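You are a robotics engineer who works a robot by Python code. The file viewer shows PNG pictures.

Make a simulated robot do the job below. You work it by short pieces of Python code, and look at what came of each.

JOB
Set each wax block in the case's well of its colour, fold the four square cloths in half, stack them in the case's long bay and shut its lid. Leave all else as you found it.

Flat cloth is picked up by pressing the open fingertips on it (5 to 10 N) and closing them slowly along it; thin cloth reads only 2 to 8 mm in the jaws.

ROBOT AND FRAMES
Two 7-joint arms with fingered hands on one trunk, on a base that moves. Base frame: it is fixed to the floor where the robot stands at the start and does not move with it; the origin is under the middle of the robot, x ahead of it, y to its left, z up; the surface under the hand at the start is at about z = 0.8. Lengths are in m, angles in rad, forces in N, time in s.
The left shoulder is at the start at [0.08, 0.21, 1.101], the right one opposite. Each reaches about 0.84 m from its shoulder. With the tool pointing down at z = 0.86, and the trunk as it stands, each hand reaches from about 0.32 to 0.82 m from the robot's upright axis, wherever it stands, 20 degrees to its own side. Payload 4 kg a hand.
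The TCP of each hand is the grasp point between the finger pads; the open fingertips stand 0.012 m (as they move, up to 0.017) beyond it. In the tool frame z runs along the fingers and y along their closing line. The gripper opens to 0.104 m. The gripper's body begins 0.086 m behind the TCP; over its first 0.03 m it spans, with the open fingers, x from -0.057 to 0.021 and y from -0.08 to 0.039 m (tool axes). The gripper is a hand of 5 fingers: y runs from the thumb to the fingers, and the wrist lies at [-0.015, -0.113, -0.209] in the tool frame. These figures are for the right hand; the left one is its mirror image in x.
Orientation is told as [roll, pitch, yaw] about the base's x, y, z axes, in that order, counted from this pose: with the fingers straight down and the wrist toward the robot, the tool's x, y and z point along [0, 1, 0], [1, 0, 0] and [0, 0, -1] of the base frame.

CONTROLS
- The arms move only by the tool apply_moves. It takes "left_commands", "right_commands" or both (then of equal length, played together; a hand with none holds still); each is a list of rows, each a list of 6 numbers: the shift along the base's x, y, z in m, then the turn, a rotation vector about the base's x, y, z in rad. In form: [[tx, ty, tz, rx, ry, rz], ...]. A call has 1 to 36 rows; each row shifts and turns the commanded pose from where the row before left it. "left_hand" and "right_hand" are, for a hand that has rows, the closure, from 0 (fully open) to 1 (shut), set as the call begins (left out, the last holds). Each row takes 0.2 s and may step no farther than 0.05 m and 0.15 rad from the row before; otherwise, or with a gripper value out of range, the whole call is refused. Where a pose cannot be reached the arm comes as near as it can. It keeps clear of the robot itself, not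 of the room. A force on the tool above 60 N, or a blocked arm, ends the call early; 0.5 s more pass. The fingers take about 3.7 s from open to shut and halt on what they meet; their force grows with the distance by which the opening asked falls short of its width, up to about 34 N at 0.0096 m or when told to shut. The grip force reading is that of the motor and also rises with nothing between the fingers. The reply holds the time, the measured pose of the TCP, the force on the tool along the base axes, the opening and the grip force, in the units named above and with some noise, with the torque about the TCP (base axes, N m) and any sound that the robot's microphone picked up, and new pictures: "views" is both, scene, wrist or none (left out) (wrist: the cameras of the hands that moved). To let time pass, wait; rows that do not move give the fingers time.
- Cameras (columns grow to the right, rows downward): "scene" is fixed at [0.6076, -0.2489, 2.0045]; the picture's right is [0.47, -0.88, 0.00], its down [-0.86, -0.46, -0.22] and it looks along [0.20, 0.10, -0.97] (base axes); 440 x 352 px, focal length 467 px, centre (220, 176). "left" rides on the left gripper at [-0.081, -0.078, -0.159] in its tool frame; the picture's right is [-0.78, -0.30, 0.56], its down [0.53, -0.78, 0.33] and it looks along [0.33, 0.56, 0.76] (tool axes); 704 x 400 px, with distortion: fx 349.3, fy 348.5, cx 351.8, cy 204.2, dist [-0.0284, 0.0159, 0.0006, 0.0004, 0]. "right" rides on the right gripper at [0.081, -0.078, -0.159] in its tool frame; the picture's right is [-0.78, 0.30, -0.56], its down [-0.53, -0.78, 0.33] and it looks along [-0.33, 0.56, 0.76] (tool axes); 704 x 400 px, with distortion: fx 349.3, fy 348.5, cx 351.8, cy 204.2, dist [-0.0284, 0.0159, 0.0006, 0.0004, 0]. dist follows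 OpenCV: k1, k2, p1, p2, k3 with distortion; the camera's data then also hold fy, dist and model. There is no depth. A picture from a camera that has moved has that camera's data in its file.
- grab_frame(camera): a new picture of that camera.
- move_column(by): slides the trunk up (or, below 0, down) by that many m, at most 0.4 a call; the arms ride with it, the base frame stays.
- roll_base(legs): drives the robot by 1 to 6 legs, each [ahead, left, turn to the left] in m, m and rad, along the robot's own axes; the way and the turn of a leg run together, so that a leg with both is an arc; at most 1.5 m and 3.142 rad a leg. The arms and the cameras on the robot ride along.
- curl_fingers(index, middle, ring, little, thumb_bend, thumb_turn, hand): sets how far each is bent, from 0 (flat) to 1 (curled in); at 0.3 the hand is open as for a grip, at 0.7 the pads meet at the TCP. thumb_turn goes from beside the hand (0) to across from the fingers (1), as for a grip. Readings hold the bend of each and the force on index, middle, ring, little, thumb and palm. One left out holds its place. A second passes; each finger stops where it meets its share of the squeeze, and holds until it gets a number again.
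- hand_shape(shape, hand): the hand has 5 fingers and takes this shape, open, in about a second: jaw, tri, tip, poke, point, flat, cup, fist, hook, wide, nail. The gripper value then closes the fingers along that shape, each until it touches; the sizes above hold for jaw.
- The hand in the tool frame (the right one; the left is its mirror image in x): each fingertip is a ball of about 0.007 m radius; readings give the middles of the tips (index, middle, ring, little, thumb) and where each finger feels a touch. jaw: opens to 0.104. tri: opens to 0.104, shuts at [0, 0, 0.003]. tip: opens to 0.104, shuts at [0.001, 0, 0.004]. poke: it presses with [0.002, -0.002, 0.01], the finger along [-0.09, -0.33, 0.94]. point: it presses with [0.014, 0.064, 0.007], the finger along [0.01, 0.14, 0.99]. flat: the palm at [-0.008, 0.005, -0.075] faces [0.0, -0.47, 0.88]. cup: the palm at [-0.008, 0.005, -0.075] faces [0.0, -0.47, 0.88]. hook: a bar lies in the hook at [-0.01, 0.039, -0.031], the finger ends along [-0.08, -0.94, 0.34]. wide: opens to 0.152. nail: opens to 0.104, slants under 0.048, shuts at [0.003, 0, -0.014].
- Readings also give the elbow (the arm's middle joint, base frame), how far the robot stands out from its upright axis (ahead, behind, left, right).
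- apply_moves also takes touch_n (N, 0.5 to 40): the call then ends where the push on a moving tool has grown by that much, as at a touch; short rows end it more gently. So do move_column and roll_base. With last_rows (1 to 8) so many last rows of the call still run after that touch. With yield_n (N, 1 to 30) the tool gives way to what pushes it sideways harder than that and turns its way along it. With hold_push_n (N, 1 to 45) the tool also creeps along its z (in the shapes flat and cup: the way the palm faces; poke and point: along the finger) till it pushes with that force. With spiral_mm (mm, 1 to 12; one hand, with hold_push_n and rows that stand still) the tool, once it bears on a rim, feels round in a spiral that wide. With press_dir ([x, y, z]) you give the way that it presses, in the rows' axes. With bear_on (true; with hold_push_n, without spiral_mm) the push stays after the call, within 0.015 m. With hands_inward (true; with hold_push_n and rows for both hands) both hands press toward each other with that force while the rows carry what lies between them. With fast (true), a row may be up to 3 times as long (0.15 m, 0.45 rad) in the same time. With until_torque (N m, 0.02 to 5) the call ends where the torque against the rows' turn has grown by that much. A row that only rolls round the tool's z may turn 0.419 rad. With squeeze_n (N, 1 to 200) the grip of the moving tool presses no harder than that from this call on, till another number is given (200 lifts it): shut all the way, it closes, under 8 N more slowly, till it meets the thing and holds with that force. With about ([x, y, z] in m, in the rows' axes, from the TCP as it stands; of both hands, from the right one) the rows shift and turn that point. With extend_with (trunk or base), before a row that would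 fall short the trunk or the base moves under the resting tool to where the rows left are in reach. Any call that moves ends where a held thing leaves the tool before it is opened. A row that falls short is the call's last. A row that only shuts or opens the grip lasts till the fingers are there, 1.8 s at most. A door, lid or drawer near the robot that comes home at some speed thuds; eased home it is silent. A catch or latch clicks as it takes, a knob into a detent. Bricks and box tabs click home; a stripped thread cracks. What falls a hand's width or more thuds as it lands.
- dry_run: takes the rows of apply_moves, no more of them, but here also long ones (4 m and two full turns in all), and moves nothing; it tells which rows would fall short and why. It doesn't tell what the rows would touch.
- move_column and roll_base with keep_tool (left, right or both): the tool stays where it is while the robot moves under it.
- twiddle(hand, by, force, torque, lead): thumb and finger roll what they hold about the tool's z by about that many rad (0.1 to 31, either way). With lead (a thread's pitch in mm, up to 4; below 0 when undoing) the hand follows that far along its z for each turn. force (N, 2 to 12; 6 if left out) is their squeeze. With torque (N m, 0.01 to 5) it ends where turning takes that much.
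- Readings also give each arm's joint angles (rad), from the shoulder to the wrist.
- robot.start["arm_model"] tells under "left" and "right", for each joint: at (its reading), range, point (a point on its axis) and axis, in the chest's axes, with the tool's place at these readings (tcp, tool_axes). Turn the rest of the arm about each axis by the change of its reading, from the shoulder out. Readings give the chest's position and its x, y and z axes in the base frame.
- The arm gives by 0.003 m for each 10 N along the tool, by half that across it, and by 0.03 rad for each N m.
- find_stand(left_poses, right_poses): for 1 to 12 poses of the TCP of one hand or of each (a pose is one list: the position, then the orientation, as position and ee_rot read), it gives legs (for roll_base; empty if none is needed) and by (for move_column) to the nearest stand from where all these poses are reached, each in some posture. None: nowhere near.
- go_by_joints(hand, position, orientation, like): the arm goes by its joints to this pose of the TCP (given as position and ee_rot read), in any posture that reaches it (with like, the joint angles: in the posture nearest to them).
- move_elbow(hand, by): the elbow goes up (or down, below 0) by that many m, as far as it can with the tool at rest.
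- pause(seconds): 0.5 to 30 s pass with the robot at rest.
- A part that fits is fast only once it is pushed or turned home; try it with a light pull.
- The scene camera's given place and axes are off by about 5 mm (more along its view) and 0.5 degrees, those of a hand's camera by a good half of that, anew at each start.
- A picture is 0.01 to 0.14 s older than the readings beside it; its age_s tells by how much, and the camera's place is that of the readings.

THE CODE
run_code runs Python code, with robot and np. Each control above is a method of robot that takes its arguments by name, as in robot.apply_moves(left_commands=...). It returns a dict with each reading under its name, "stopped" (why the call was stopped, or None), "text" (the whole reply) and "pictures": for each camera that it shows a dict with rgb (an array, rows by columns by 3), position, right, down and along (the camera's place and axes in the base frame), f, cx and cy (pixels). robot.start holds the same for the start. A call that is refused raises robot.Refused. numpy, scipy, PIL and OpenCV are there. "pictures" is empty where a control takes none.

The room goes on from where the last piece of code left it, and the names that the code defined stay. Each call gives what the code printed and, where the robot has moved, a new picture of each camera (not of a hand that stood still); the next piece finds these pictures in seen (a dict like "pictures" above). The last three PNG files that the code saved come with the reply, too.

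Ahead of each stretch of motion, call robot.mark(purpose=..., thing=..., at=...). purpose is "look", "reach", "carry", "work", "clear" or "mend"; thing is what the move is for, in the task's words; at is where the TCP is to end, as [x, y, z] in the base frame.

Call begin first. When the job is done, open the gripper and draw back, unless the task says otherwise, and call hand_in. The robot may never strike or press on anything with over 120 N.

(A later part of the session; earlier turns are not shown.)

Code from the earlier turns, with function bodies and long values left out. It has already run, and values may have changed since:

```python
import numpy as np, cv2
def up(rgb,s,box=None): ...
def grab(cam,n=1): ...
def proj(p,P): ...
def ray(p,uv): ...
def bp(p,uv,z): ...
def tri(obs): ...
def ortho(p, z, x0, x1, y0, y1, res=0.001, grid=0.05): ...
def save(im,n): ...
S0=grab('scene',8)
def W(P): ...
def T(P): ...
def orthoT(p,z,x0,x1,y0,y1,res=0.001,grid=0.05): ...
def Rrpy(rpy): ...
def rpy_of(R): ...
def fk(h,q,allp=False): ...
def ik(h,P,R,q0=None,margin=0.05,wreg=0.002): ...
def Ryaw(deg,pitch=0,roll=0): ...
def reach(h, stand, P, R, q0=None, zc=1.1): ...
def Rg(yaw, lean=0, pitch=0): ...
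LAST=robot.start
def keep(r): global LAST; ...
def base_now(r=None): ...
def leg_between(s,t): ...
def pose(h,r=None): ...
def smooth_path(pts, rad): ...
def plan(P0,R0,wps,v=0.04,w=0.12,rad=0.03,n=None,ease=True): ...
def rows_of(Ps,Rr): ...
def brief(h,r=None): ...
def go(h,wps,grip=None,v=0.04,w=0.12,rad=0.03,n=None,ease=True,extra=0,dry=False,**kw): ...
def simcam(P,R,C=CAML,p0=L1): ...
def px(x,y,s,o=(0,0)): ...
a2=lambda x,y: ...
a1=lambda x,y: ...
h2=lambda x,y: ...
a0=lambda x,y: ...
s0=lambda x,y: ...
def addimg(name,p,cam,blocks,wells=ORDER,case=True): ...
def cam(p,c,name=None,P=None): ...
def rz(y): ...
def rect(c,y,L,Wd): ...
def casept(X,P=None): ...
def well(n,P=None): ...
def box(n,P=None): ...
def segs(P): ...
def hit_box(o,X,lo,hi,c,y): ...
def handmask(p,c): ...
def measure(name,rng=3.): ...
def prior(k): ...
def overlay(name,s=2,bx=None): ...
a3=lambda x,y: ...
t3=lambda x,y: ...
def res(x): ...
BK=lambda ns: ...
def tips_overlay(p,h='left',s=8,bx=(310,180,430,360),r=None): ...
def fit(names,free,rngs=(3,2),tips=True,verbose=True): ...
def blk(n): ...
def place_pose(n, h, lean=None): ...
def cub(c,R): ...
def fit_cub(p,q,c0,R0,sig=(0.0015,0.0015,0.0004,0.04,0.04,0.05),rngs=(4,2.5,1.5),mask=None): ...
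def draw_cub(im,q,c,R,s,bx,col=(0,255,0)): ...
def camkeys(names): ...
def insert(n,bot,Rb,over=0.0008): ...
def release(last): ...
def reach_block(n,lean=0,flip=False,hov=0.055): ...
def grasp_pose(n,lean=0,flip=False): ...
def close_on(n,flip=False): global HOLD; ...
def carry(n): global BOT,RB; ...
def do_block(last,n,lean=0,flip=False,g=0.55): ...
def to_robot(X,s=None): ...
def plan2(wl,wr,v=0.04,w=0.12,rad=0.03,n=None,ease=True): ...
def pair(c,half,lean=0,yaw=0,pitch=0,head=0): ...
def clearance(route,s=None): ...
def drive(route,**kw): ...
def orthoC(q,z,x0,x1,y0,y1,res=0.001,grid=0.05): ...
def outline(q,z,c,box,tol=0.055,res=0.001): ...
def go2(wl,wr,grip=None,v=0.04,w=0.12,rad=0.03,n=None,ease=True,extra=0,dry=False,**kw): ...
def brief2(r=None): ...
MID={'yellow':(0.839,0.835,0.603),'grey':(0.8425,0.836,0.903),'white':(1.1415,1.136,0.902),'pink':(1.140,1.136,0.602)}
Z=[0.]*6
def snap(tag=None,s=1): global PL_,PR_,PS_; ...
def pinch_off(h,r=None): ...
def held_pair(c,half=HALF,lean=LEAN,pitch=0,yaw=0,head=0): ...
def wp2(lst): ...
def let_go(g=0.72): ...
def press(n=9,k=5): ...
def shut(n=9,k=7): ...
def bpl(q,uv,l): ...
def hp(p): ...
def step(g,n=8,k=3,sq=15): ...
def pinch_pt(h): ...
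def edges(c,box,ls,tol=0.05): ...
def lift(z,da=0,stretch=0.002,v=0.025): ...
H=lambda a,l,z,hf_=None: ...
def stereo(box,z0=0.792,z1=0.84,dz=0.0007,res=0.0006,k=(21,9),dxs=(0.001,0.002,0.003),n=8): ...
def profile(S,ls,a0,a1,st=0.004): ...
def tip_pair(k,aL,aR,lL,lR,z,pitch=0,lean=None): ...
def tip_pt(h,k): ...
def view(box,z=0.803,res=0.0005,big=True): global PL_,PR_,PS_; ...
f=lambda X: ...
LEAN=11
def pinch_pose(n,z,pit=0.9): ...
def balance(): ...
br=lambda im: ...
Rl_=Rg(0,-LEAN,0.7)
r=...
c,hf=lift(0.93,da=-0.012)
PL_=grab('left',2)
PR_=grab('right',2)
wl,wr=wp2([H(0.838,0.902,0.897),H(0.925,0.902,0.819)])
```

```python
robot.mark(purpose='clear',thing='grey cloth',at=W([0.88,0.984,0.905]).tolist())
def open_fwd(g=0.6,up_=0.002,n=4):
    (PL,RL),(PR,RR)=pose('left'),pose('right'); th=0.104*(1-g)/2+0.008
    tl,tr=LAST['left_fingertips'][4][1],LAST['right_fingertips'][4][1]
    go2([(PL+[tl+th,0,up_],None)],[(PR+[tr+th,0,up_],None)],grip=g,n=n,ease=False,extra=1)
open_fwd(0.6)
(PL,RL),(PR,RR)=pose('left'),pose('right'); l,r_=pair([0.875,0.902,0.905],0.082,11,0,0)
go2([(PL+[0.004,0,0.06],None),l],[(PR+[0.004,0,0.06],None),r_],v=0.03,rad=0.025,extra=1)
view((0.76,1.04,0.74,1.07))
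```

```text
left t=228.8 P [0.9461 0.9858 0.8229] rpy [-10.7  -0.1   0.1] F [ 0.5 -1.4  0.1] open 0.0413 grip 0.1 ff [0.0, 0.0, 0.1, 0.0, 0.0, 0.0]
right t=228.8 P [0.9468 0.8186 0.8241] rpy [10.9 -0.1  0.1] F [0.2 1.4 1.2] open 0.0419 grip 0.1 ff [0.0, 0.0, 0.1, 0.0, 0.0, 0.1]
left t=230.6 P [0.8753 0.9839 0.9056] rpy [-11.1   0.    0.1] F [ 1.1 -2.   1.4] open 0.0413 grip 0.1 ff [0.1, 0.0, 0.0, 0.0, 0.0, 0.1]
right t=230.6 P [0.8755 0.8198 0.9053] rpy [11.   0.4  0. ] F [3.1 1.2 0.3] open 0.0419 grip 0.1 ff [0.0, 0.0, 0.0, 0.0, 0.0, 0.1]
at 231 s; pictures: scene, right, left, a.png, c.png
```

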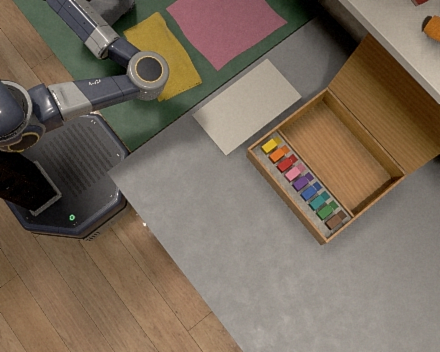

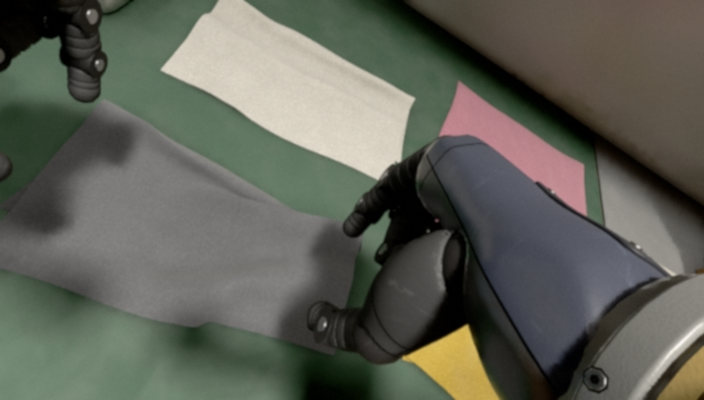

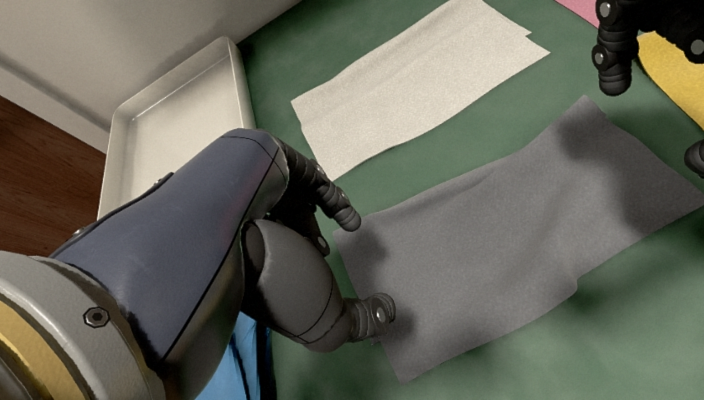

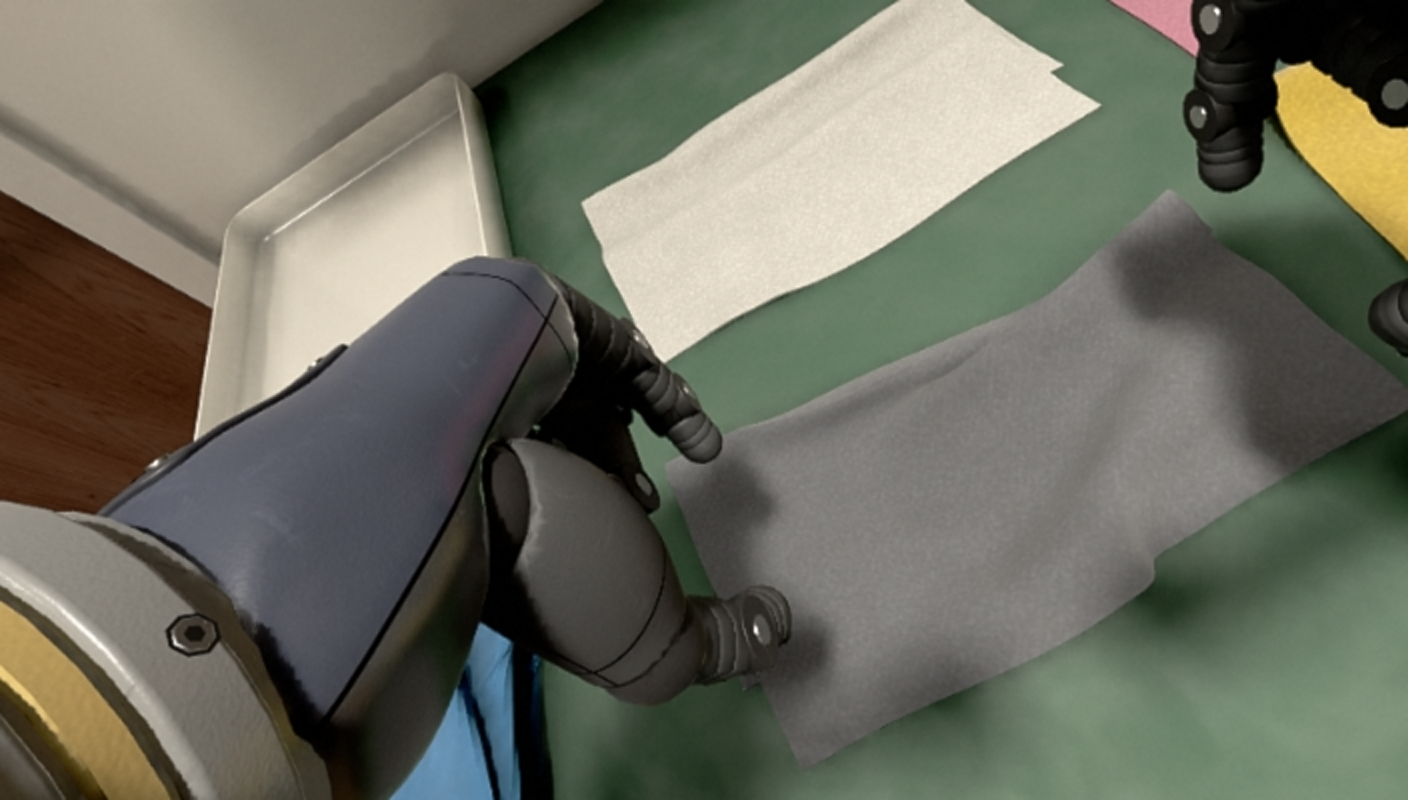

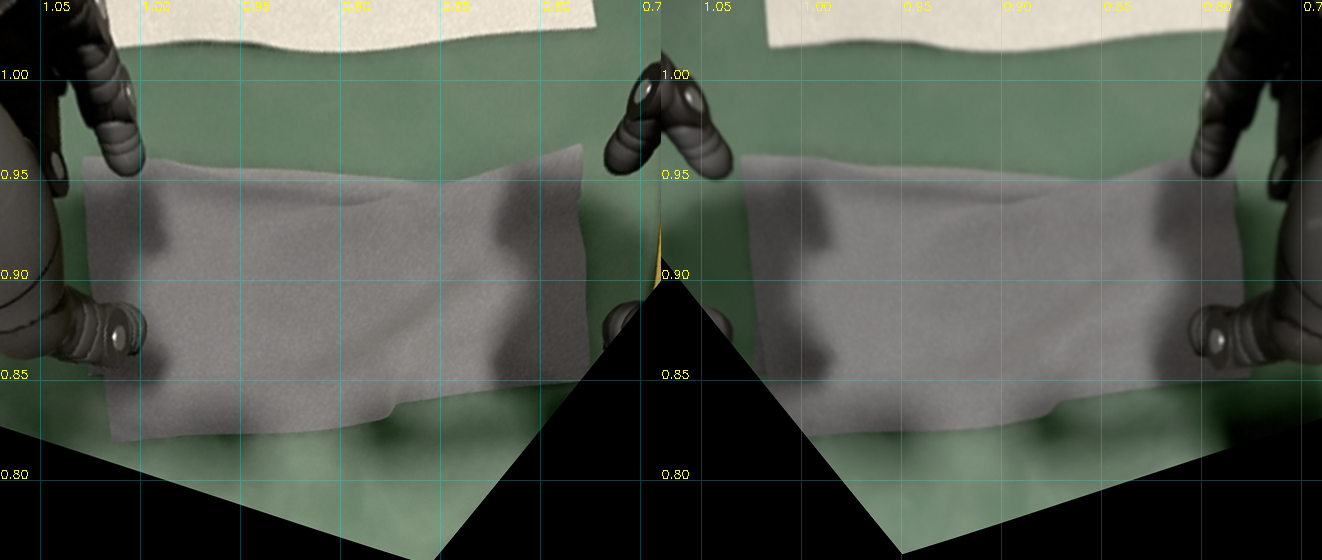

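```python
PL_=grab('left',10); PR_=grab('right',10)
save(br(up(PL_['rgb'],6,(490,70,704,260))),'a.png')
S=stereo((0.80,0.99,0.76,1.04),z1=0.83,k=(15,15)); save(up(S[4],1.5),'c.png'); profile(S,(0.99,0.95,0.92,0.89,0.86,0.83,0.81,0.79),0.83,0.975,0.006)
```

```text
stereo (np.float32(0.7518024), 0.001)
a     830  836  842  848  854  860  866  872  878  884  890  896  902  908  914  920  926  932  938  944  950  956  962  968  974
0.99    1    2    1    2    3    4   -2   -2    1    2    2    2    2    1    4    3    1   -1    2    4   16    4    6    3   -5
0.95    4    6    6    4    3    2    2    3    3    3    3    1    2    2    2    2    1    2    8   14   13   10    6   -4    1
0.92    8   10   11   11    6    3    2    2    3    1    1    1    1    2    3   30   19    8   10   15   11    8    4   -4   33
0.89   13   -5   15   18   17   15    .    .    3    3    2    1    2    2    3    8   12   15   22   13    8   13    0   -5    5
0.86   -3   -1    4    5    6   12   17   18   18   13    9   10    4    3    4    5    8   27   17   12   17    3   -5    3    0
0.83    8   33   -5    0    5    5    7    8   15   19   19   20   15   11   10    8   10   11   18   25   29   17    7   -5    7
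0.81    .   -1    3   -4    4   -5    .    .    .    .   18   17   19   17   11    5   11   -5    3    3   -1    .    .   18   12
0.79    .   -4   13   -4   -5    .    .    .    .    .   19   19   18   17   16   15   15    .   14    .    .   32    .   16    3
at 231 s; pictures: a.png, c.png
```

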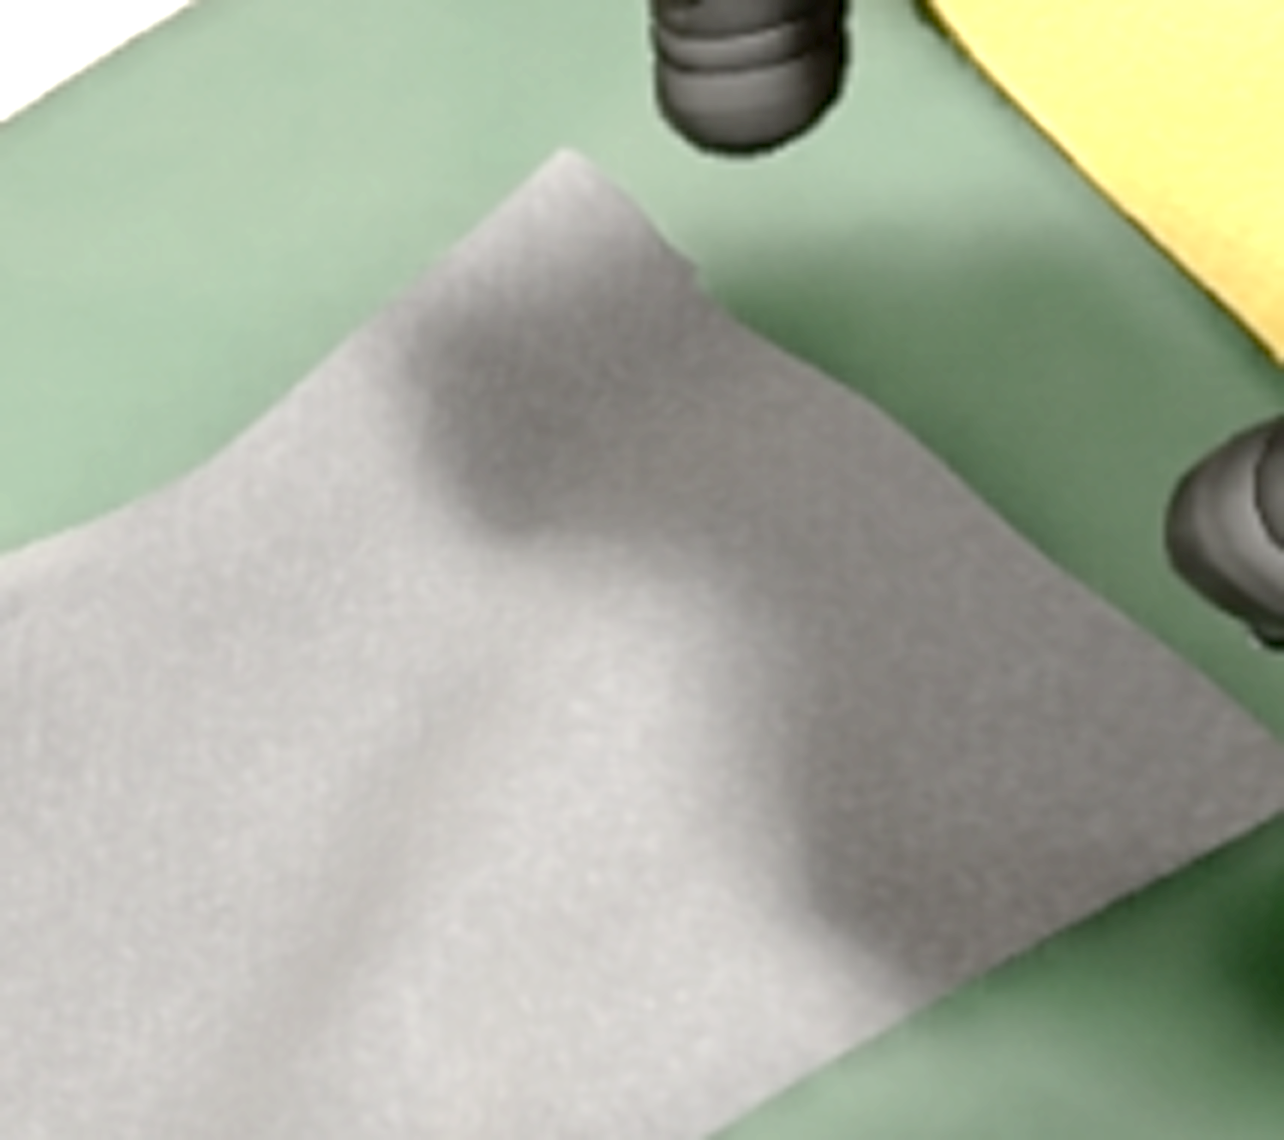

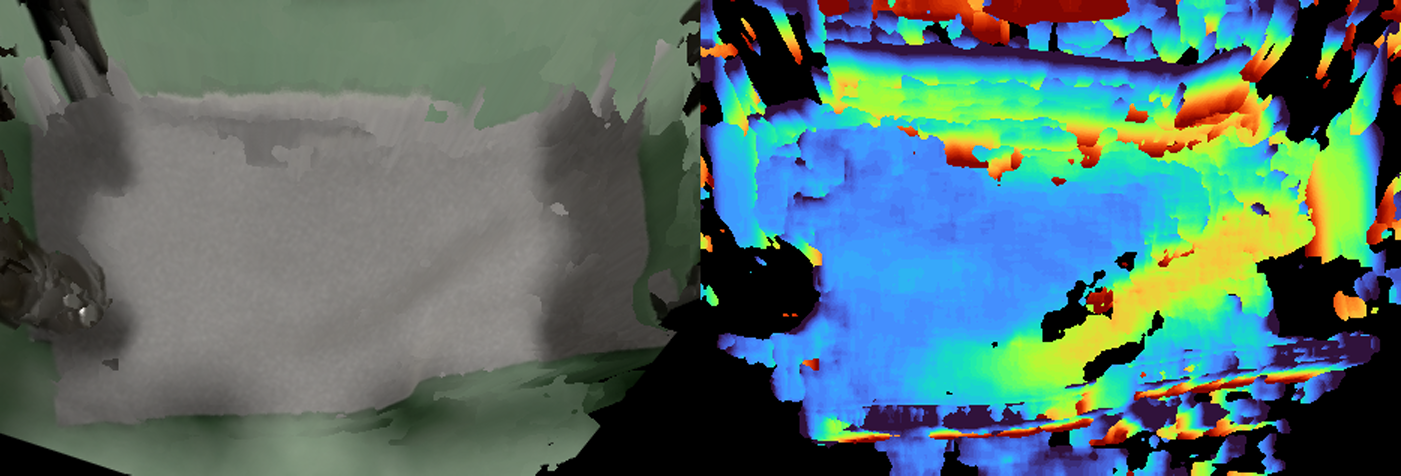

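```python
MID['pink']=(1.1405,1.1365,0.6035); HALF=0.076; LEAN=13
robot.mark(purpose='reach',thing='pink cloth',at=W(pinch_pose('pink',0.812)[0][0]).tolist())
wl,wr=wp2([pinch_pose('pink',0.875,0.6),pinch_pose('pink',0.815,0.6)])
t=go2(wl,wr,dry=True); assert 'every row is in reach' in t
r=go2(wl,wr,grip=0.585,extra=2); T0={h:(T(r[h+'_ft_force']),T(r[h+'_ft_torque'])) for h in('left','right')}
robot.mark(purpose='work',thing='pink cloth',at=W([1.04,0.68,1.0]).tolist())
press(11); balance(); print(LAST['left_fingertips'][::4],LAST['right_fingertips'][::4])
```

```text
13 ['every row is in reach']
left t=234.5 P [1.1403 0.68   0.8141] rpy [-12.8   0.4  -0.2] F [ 1.1 -1.4  1.9] open 0.0429 grip 0.1 ff [0.0, 0.0, 0.1, 0.0, 0.0, 0.1]
right t=234.5 P [1.1354 0.5283 0.8156] rpy [13.4  0.2 -0.2] F [3.2 0.4 0.8] open 0.0429 grip 0.1 ff [0.0, 0.1, 0.0, 0.1, 0.0, 0.0]
left t=236.2 P [1.1405 0.6796 0.8125] rpy [-13.    0.   -0.4] F [ 1.3 -1.  11.6] open 0.0438 grip 0.1 ff [0.0, 0.0, 0.1, 0.0, 0.4, 0.0]
right t=236.2 P [1.136  0.528  0.8117] rpy [13.4 -0.1 -0.2] F [3.5 0.1 9.7] open 0.0438 grip 0.0 ff [0.1, 0.0, 0.0, 0.0, 3.7, 0.1]
left dF [0.2 0.4 9.7] dT [-0.08  0.05 -0.01] tips z 0.8086 0.8093
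right dF [ 0.3 -0.3  8.9] dT [-0.09  0.07  0.1 ] tips z 0.8079 0.8085
[[0.0001, 0.029, 0.004], [-0.0007, -0.0296, 0.0034]] [[0.0003, 0.0299, 0.004], [0.0001, -0.0292, 0.0033]]
at 236 s; pictures: scene, right, left
```

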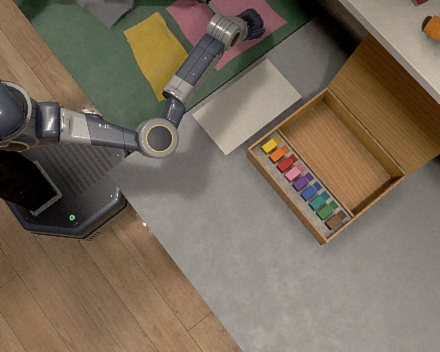

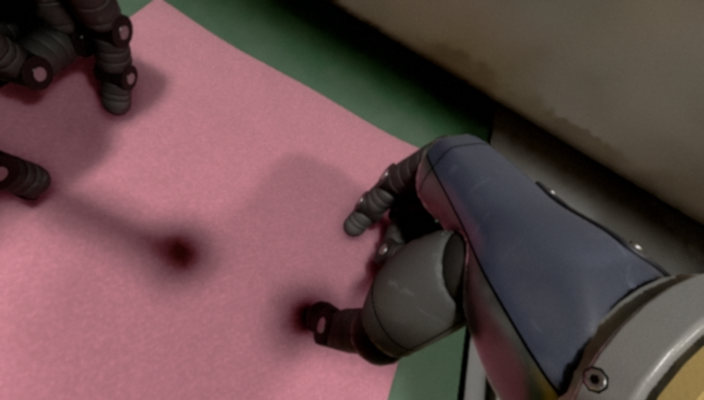

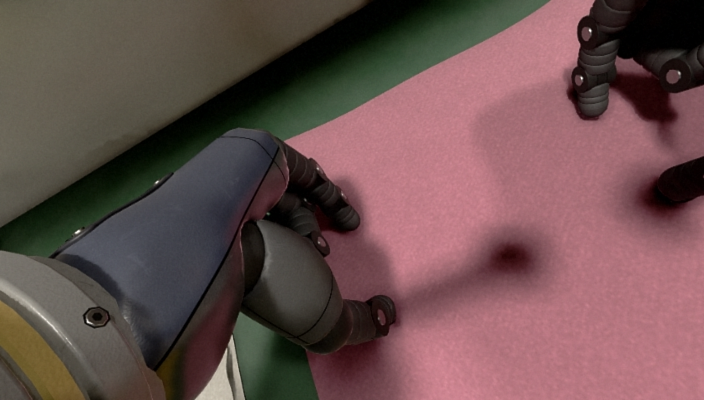

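```python
row=[0,0,0]+W([0,0.010,0]).tolist()
r=keep(robot.apply_moves(left_commands=[row]+[Z]*3,right_commands=[row]+[Z]*3,hold_push_n=11,press_dir=[0,0,-1])); brief2(); balance()
```

```text
left t=237.5 P [1.1407 0.68   0.8122] rpy [-13.1   0.7   0.1] F [-0.7 -0.4  9. ] open 0.0438 grip 0.1 ff [3.2, 0.1, 0.0, 0.1, 0.0, 0.0]
right t=237.5 P [1.1367 0.5281 0.8122] rpy [13.4  0.4 -0.3] F [ 2.5 -0.9 10.8] open 0.04 grip 0.1 ff [0.0, 0.1, 0.0, 0.1, 1.0, 0.0]
left dF [-1.8  1.   7.1] dT [-0.13 -0.33  0.11] tips z 0.808 0.81
right dF [-0.7 -1.3 10. ] dT [ 0.01 -0.29 -0.05] tips z 0.8081 0.8078
at 237 s; pictures: scene, right
```

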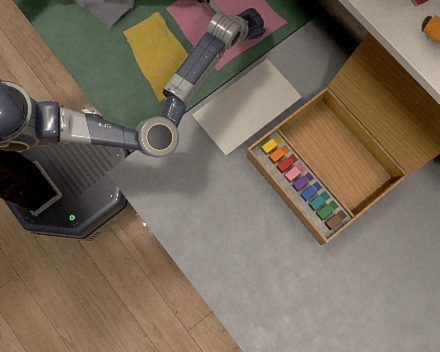

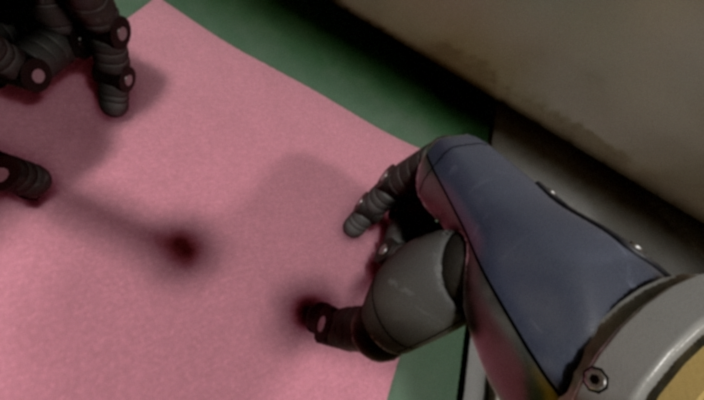

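```python
import inspect
brief2()
print(MID,HALF,LEAN)
view((0.98,1.30,0.44,0.77),0.80)
```

```text
left t=237.5 P [1.1407 0.68   0.8122] rpy [-13.1   0.7   0.1] F [-0.7 -0.4  9. ] open 0.0438 grip 0.1 ff [3.2, 0.1, 0.0, 0.1, 0.0, 0.0]
right t=237.5 P [1.1367 0.5281 0.8122] rpy [13.4  0.4 -0.3] F [ 2.5 -0.9 10.8] open 0.04 grip 0.1 ff [0.0, 0.1, 0.0, 0.1, 1.0, 0.0]
{'yellow': (0.839, 0.835, 0.603), 'grey': (0.85, 0.843, 0.903), 'white': (1.15, 1.142, 0.902), 'pink': (1.1405, 1.1365, 0.6035)} 0.076 13
at 237 s; pictures: a.png, c.png
```

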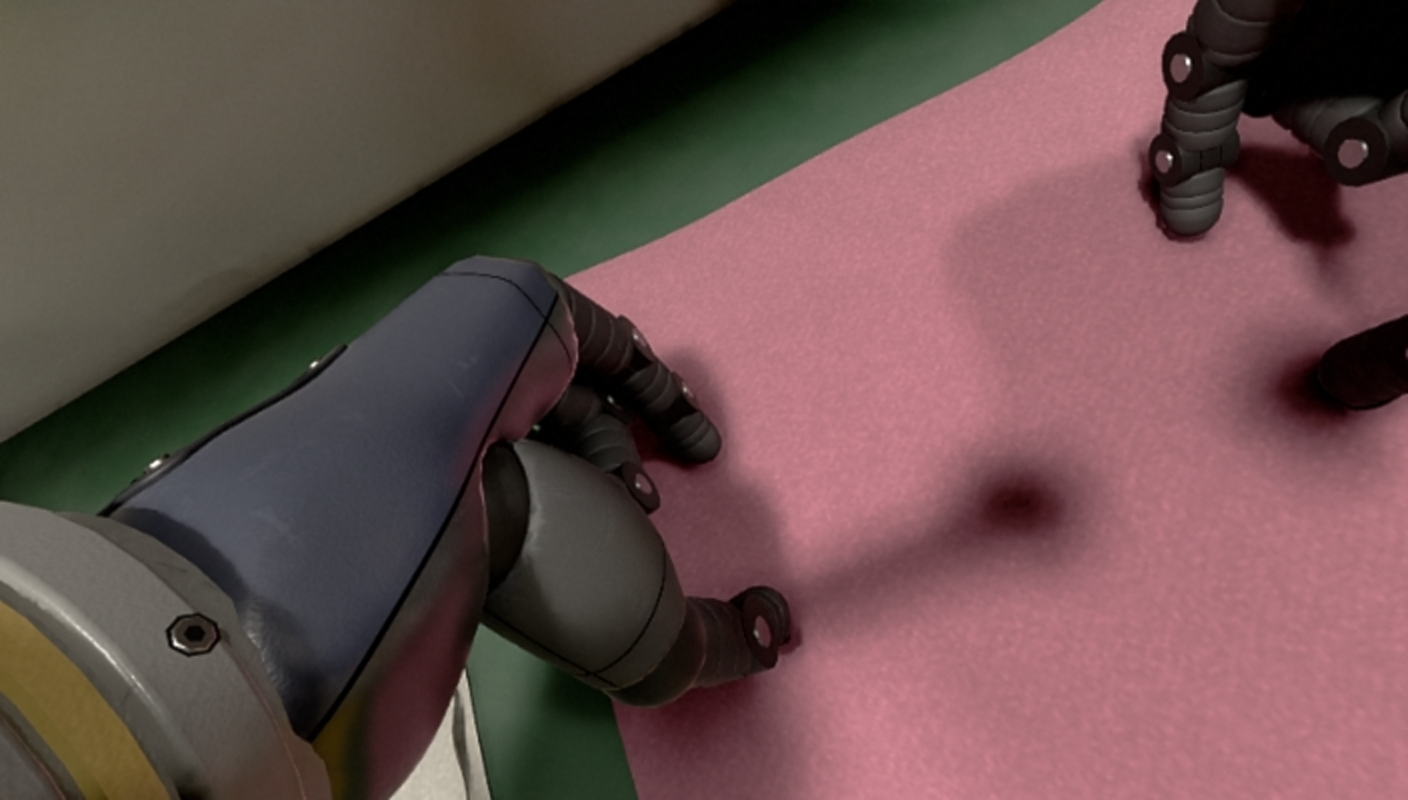

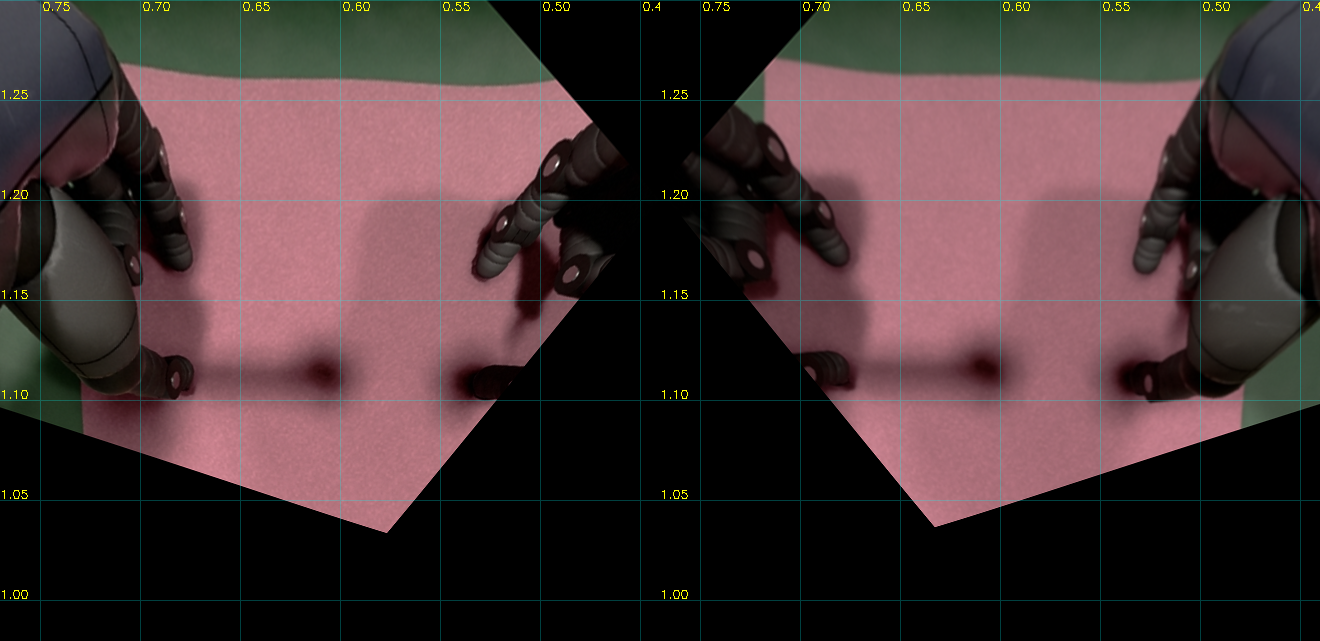

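```python
robot.mark(purpose="reach",thing="pink cloth",at=W(np.array([1.14,0.68,0.812])).tolist())
r=keep(robot.apply_moves(left_commands=[[0,0,0]+W(np.array([0,-0.003,0.])).tolist()]+[Z]*3,right_commands=[Z]*4,left_hand=0.8,right_hand=0.8,hold_push_n=9,press_dir=[0,0,-1],squeeze_n=15)); brief2()
print(r['left_fingertips'][::4],r['right_fingertips'][::4]); balance()
view((0.98,1.30,0.44,0.77),0.80)
```

```text
left t=238.8 P [1.1402 0.6795 0.8096] rpy [-13.1   0.9   0.1] F [ 3.2 -2.4  8.3] open 0.0157 grip 4.8 ff [0.2, 0.0, 0.0, 0.0, 0.0, 0.0]
right t=238.8 P [1.1355 0.5282 0.8096] rpy [13.4  0.6 -0.1] F [1.5 1.  5.5] open 0.0176 grip 6.2 ff [0.1, 0.0, 0.1, 0.0, 0.1, 0.0]
[[-0.0018, 0.0067, 0.0012], [-0.0005, -0.0076, 0.0007]] [[0.0018, 0.0058, -0.0007], [0.0011, -0.0083, 0.0]]
left dF [ 2.1 -1.1  6.4] dT [0.19 0.21 0.08] tips z 0.8087 0.8092
right dF [-1.7  0.6  4.7] dT [ 0.02 -0.05 -0.04] tips z 0.8106 0.8099
at 239 s; pictures: scene, right, left, a.png, c.png
```

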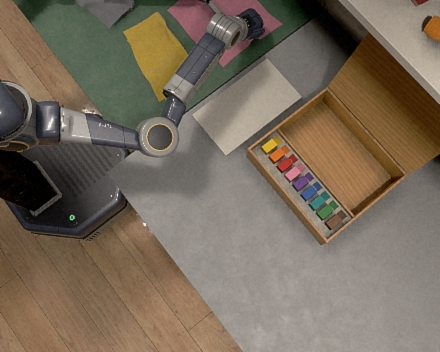

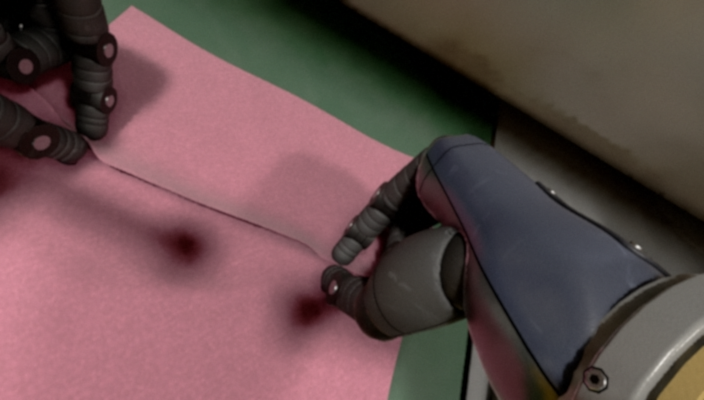

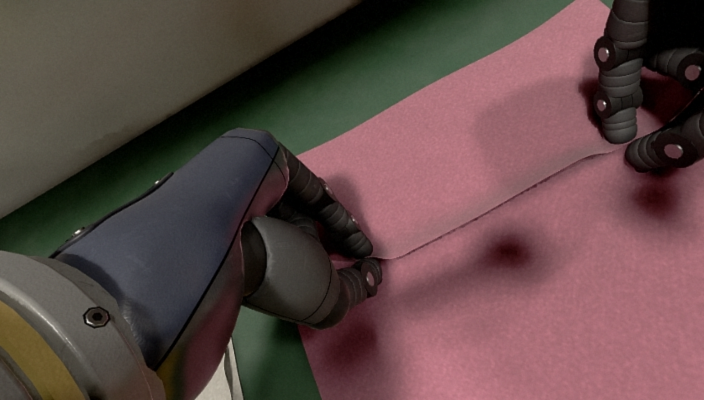

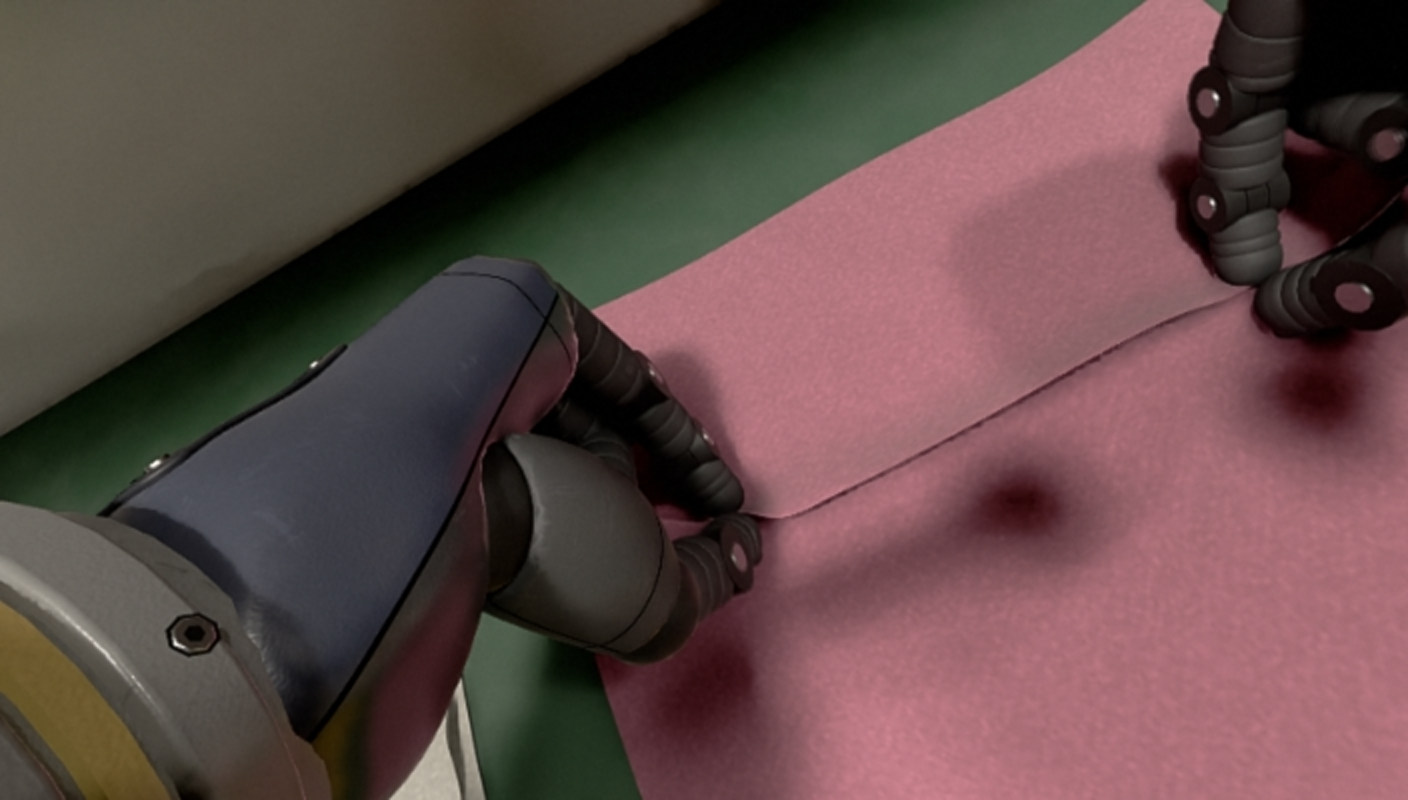

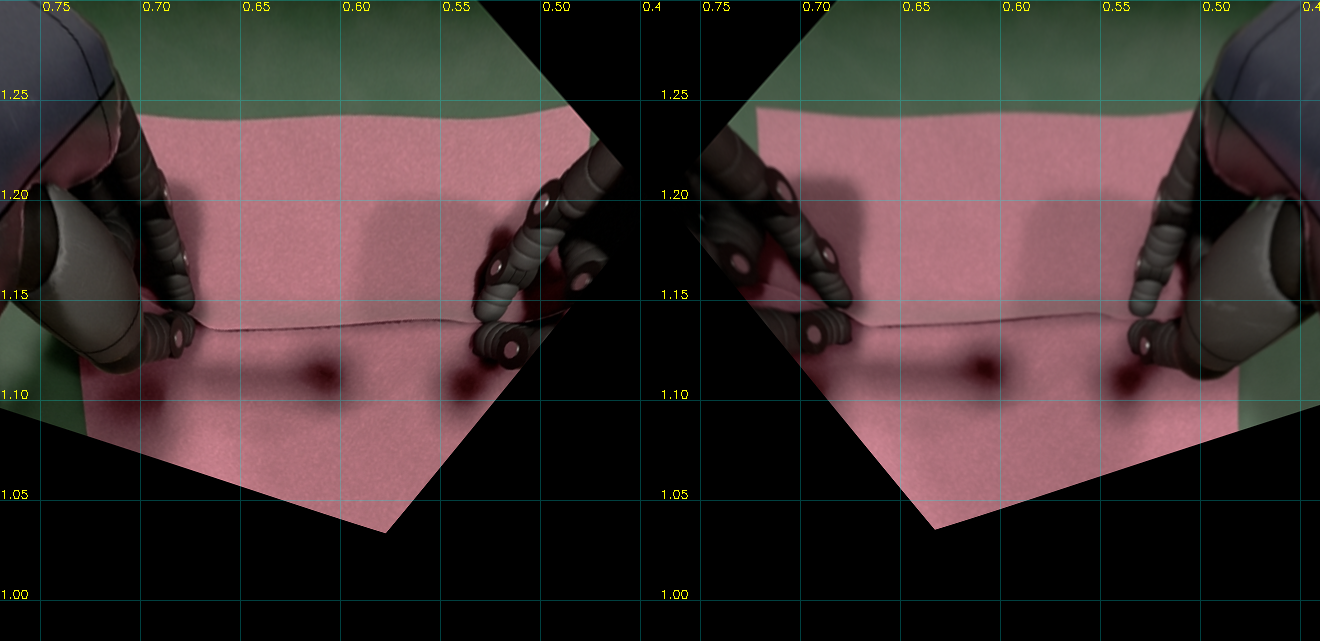

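```python
def crop(p,x0,y0,x1,y1,k=5): return up(p['rgb'][y0:y1,x0:x1],k)
A=np.hstack([crop(PL_,320,215,440,305),crop(PL_,570,100,690,190)])
B=np.hstack([crop(PR_,30,100,150,190),crop(PR_,280,215,400,305)])
save(br(np.vstack([A,B])),'a.png')
S=stereo((1.08,1.20,0.55,0.66),0.795,0.84,5) if False else None
print(LAST['left_fingertips'],LAST['right_fingertips'])
```

```text
[[-0.0018, 0.0067, 0.0012], [0.0079, -0.004, -0.0559], [0.0255, -0.006, -0.0633], [0.0374, -0.0068, -0.0697], [-0.0005, -0.0076, 0.0007]] [[0.0018, 0.0058, -0.0007], [-0.008, -0.0039, -0.0529], [-0.0253, -0.0074, -0.0613], [-0.0355, -0.0084, -0.0671], [0.0011, -0.0083, 0.0]]
at 239 s; pictures: a.png
```

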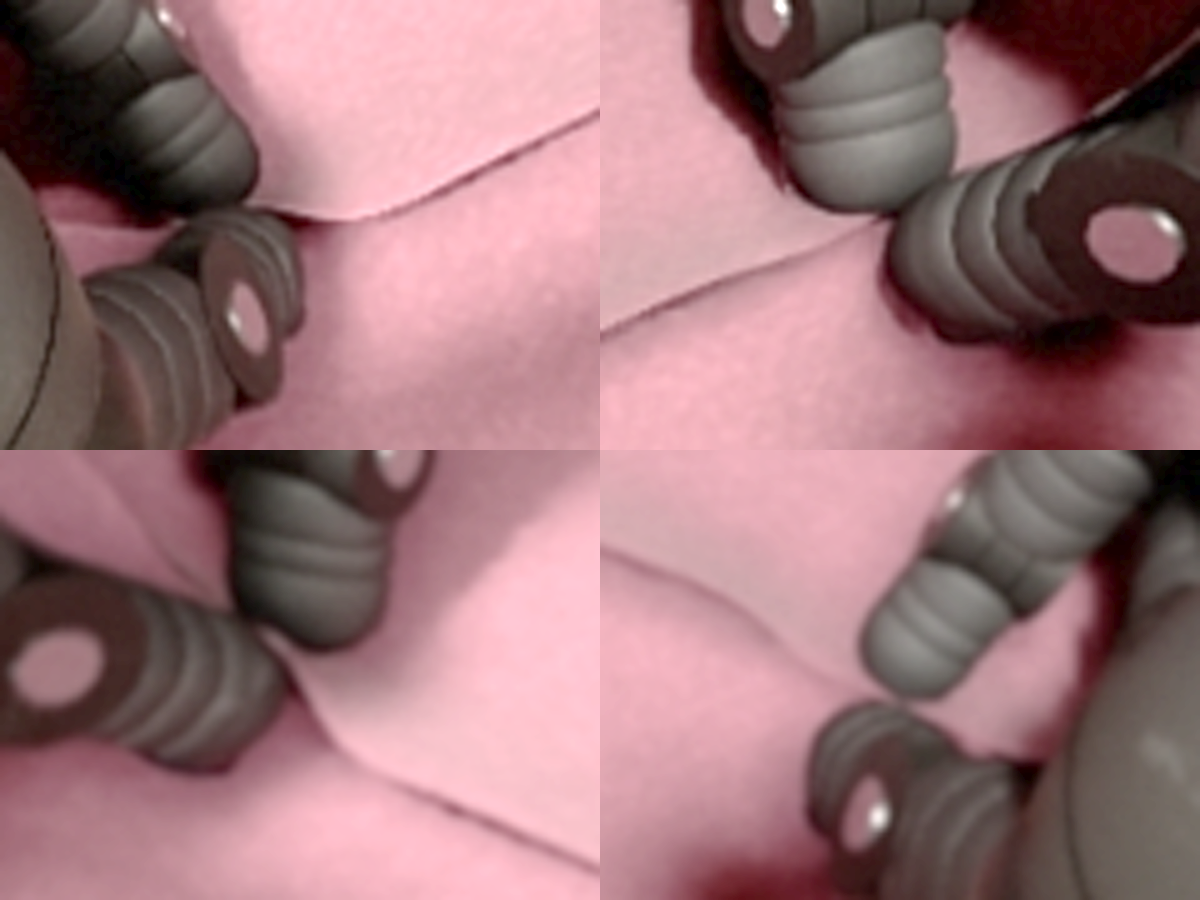

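```python
S=stereo((1.08,1.20,0.545,0.665),0.792,0.84,k=(21,7))
profile(S,[0.655,0.64,0.62,0.60,0.58,0.56,0.55],1.10,1.19,0.004)
save(up(S[4],3),'a.png')
print(tip_pt('left',0),tip_pt('left',4),tip_pt('right',0),tip_pt('right',4))
r=keep(robot.pause(seconds=0.5)) if False else None
```

```text
stereo (np.float32(0.9074498), 0.002)
a    1100 1104 1108 1112 1116 1120 1124 1128 1132 1136 1140 1144 1148 1152 1156 1160 1164 1168 1172 1176 1180 1184 1188
0.66    1    2    2    2    2    2    2    3    5   11    1    5    3    3    2    2    2    2    2    2    2    2    2
0.64    2    2    2    2    2    3   27   17    2   12    3    5    3    3    3    2    2    2    2    2    2    2    2
0.62    3   35    2    2    1    1   42   27    2   14    5    5    3    2    2    2    2    2    2    2    1    2    1
0.60    4    3    3    1   -5    3   26   22   22   17    9   -1    3    3    2    1    1    1    2    2    2    1    2
0.58    6    5    3    3    3    3    5   39   29   22   13    3   -5    3    2    1    1    2    2    2    2    2    2
0.56    3    5    5    5    4    3   29    8    8   10    0    6   -2    3    3    2    2    2    2    2    2    2    2
0.55    2    3    3    3    3    3   18   17    8   11    8    5    3    3    3    2    2    3    3    3    2    2   15
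[1.1469 0.6775 0.8087] [1.1326 0.6789 0.8092] [1.1413 0.5297 0.8106] [1.1272 0.5292 0.8099]
at 239 s; pictures: a.png
```

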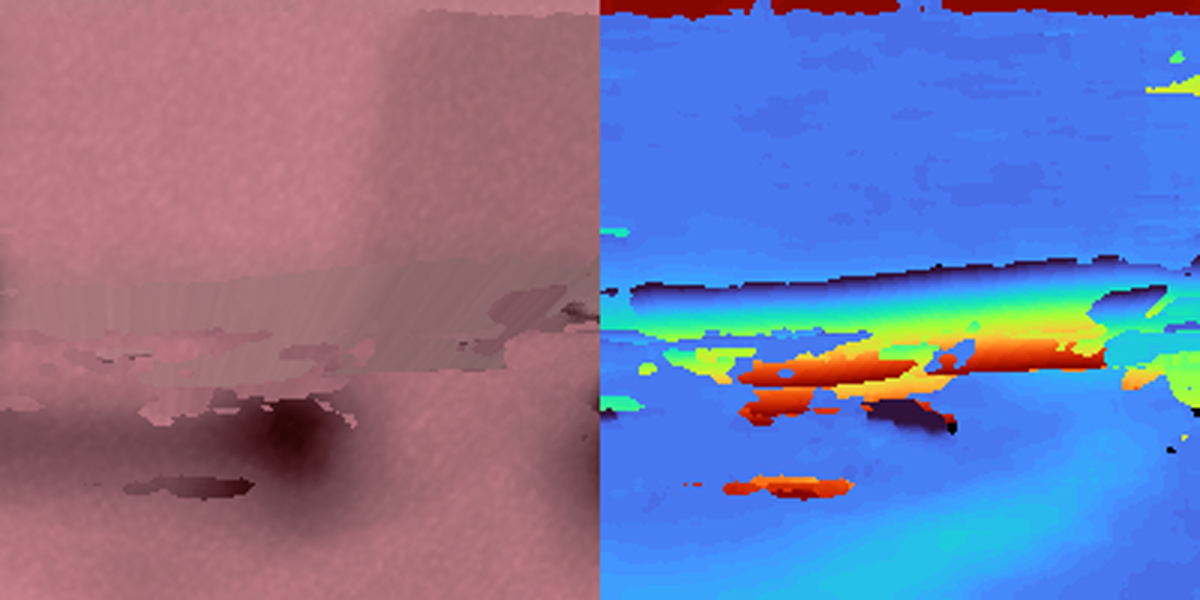

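```python
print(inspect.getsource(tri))
ql,qr=cam(PL_,'left'),cam(PR_,'right')
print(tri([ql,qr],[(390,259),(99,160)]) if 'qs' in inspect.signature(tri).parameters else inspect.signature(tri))
print(ql['position'] if isinstance(ql,dict) else ql)
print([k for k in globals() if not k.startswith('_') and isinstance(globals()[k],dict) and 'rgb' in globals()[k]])
```

```text
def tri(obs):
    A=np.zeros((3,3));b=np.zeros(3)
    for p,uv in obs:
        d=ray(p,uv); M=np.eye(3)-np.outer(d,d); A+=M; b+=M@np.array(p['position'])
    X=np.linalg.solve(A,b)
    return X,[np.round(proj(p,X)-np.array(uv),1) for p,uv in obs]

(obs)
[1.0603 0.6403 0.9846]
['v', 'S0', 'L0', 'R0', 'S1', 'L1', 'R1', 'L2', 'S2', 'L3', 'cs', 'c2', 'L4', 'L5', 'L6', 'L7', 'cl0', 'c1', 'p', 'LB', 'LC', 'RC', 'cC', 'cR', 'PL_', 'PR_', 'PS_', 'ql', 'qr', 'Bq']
at 239 s; pictures: none, as the robot has not moved
```

```python
print(tri([(ql,(390,259)),(qr,(99,160))]))
A=br(crop(PL_,370,130,640,290,5)); B=br(crop(PR_,70,130,340,290,5))
save(A,'a.png'); save(B,'b.png')
save(np.hstack([ortho(cam(S0,'scene'),0.8,0.98,1.30,0.44,0.77,0.0007),ortho(cam(PS_,'scene'),0.8,0.98,1.30,0.44,0.77,0.0007)]),'c.png')
```

```text
(array([1.1355, 0.6653, 0.8032]), [array([-0.6, -1.2]), array([-0.8,  1.3])])
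at 239 s; pictures: a.png, b.png, c.png
```

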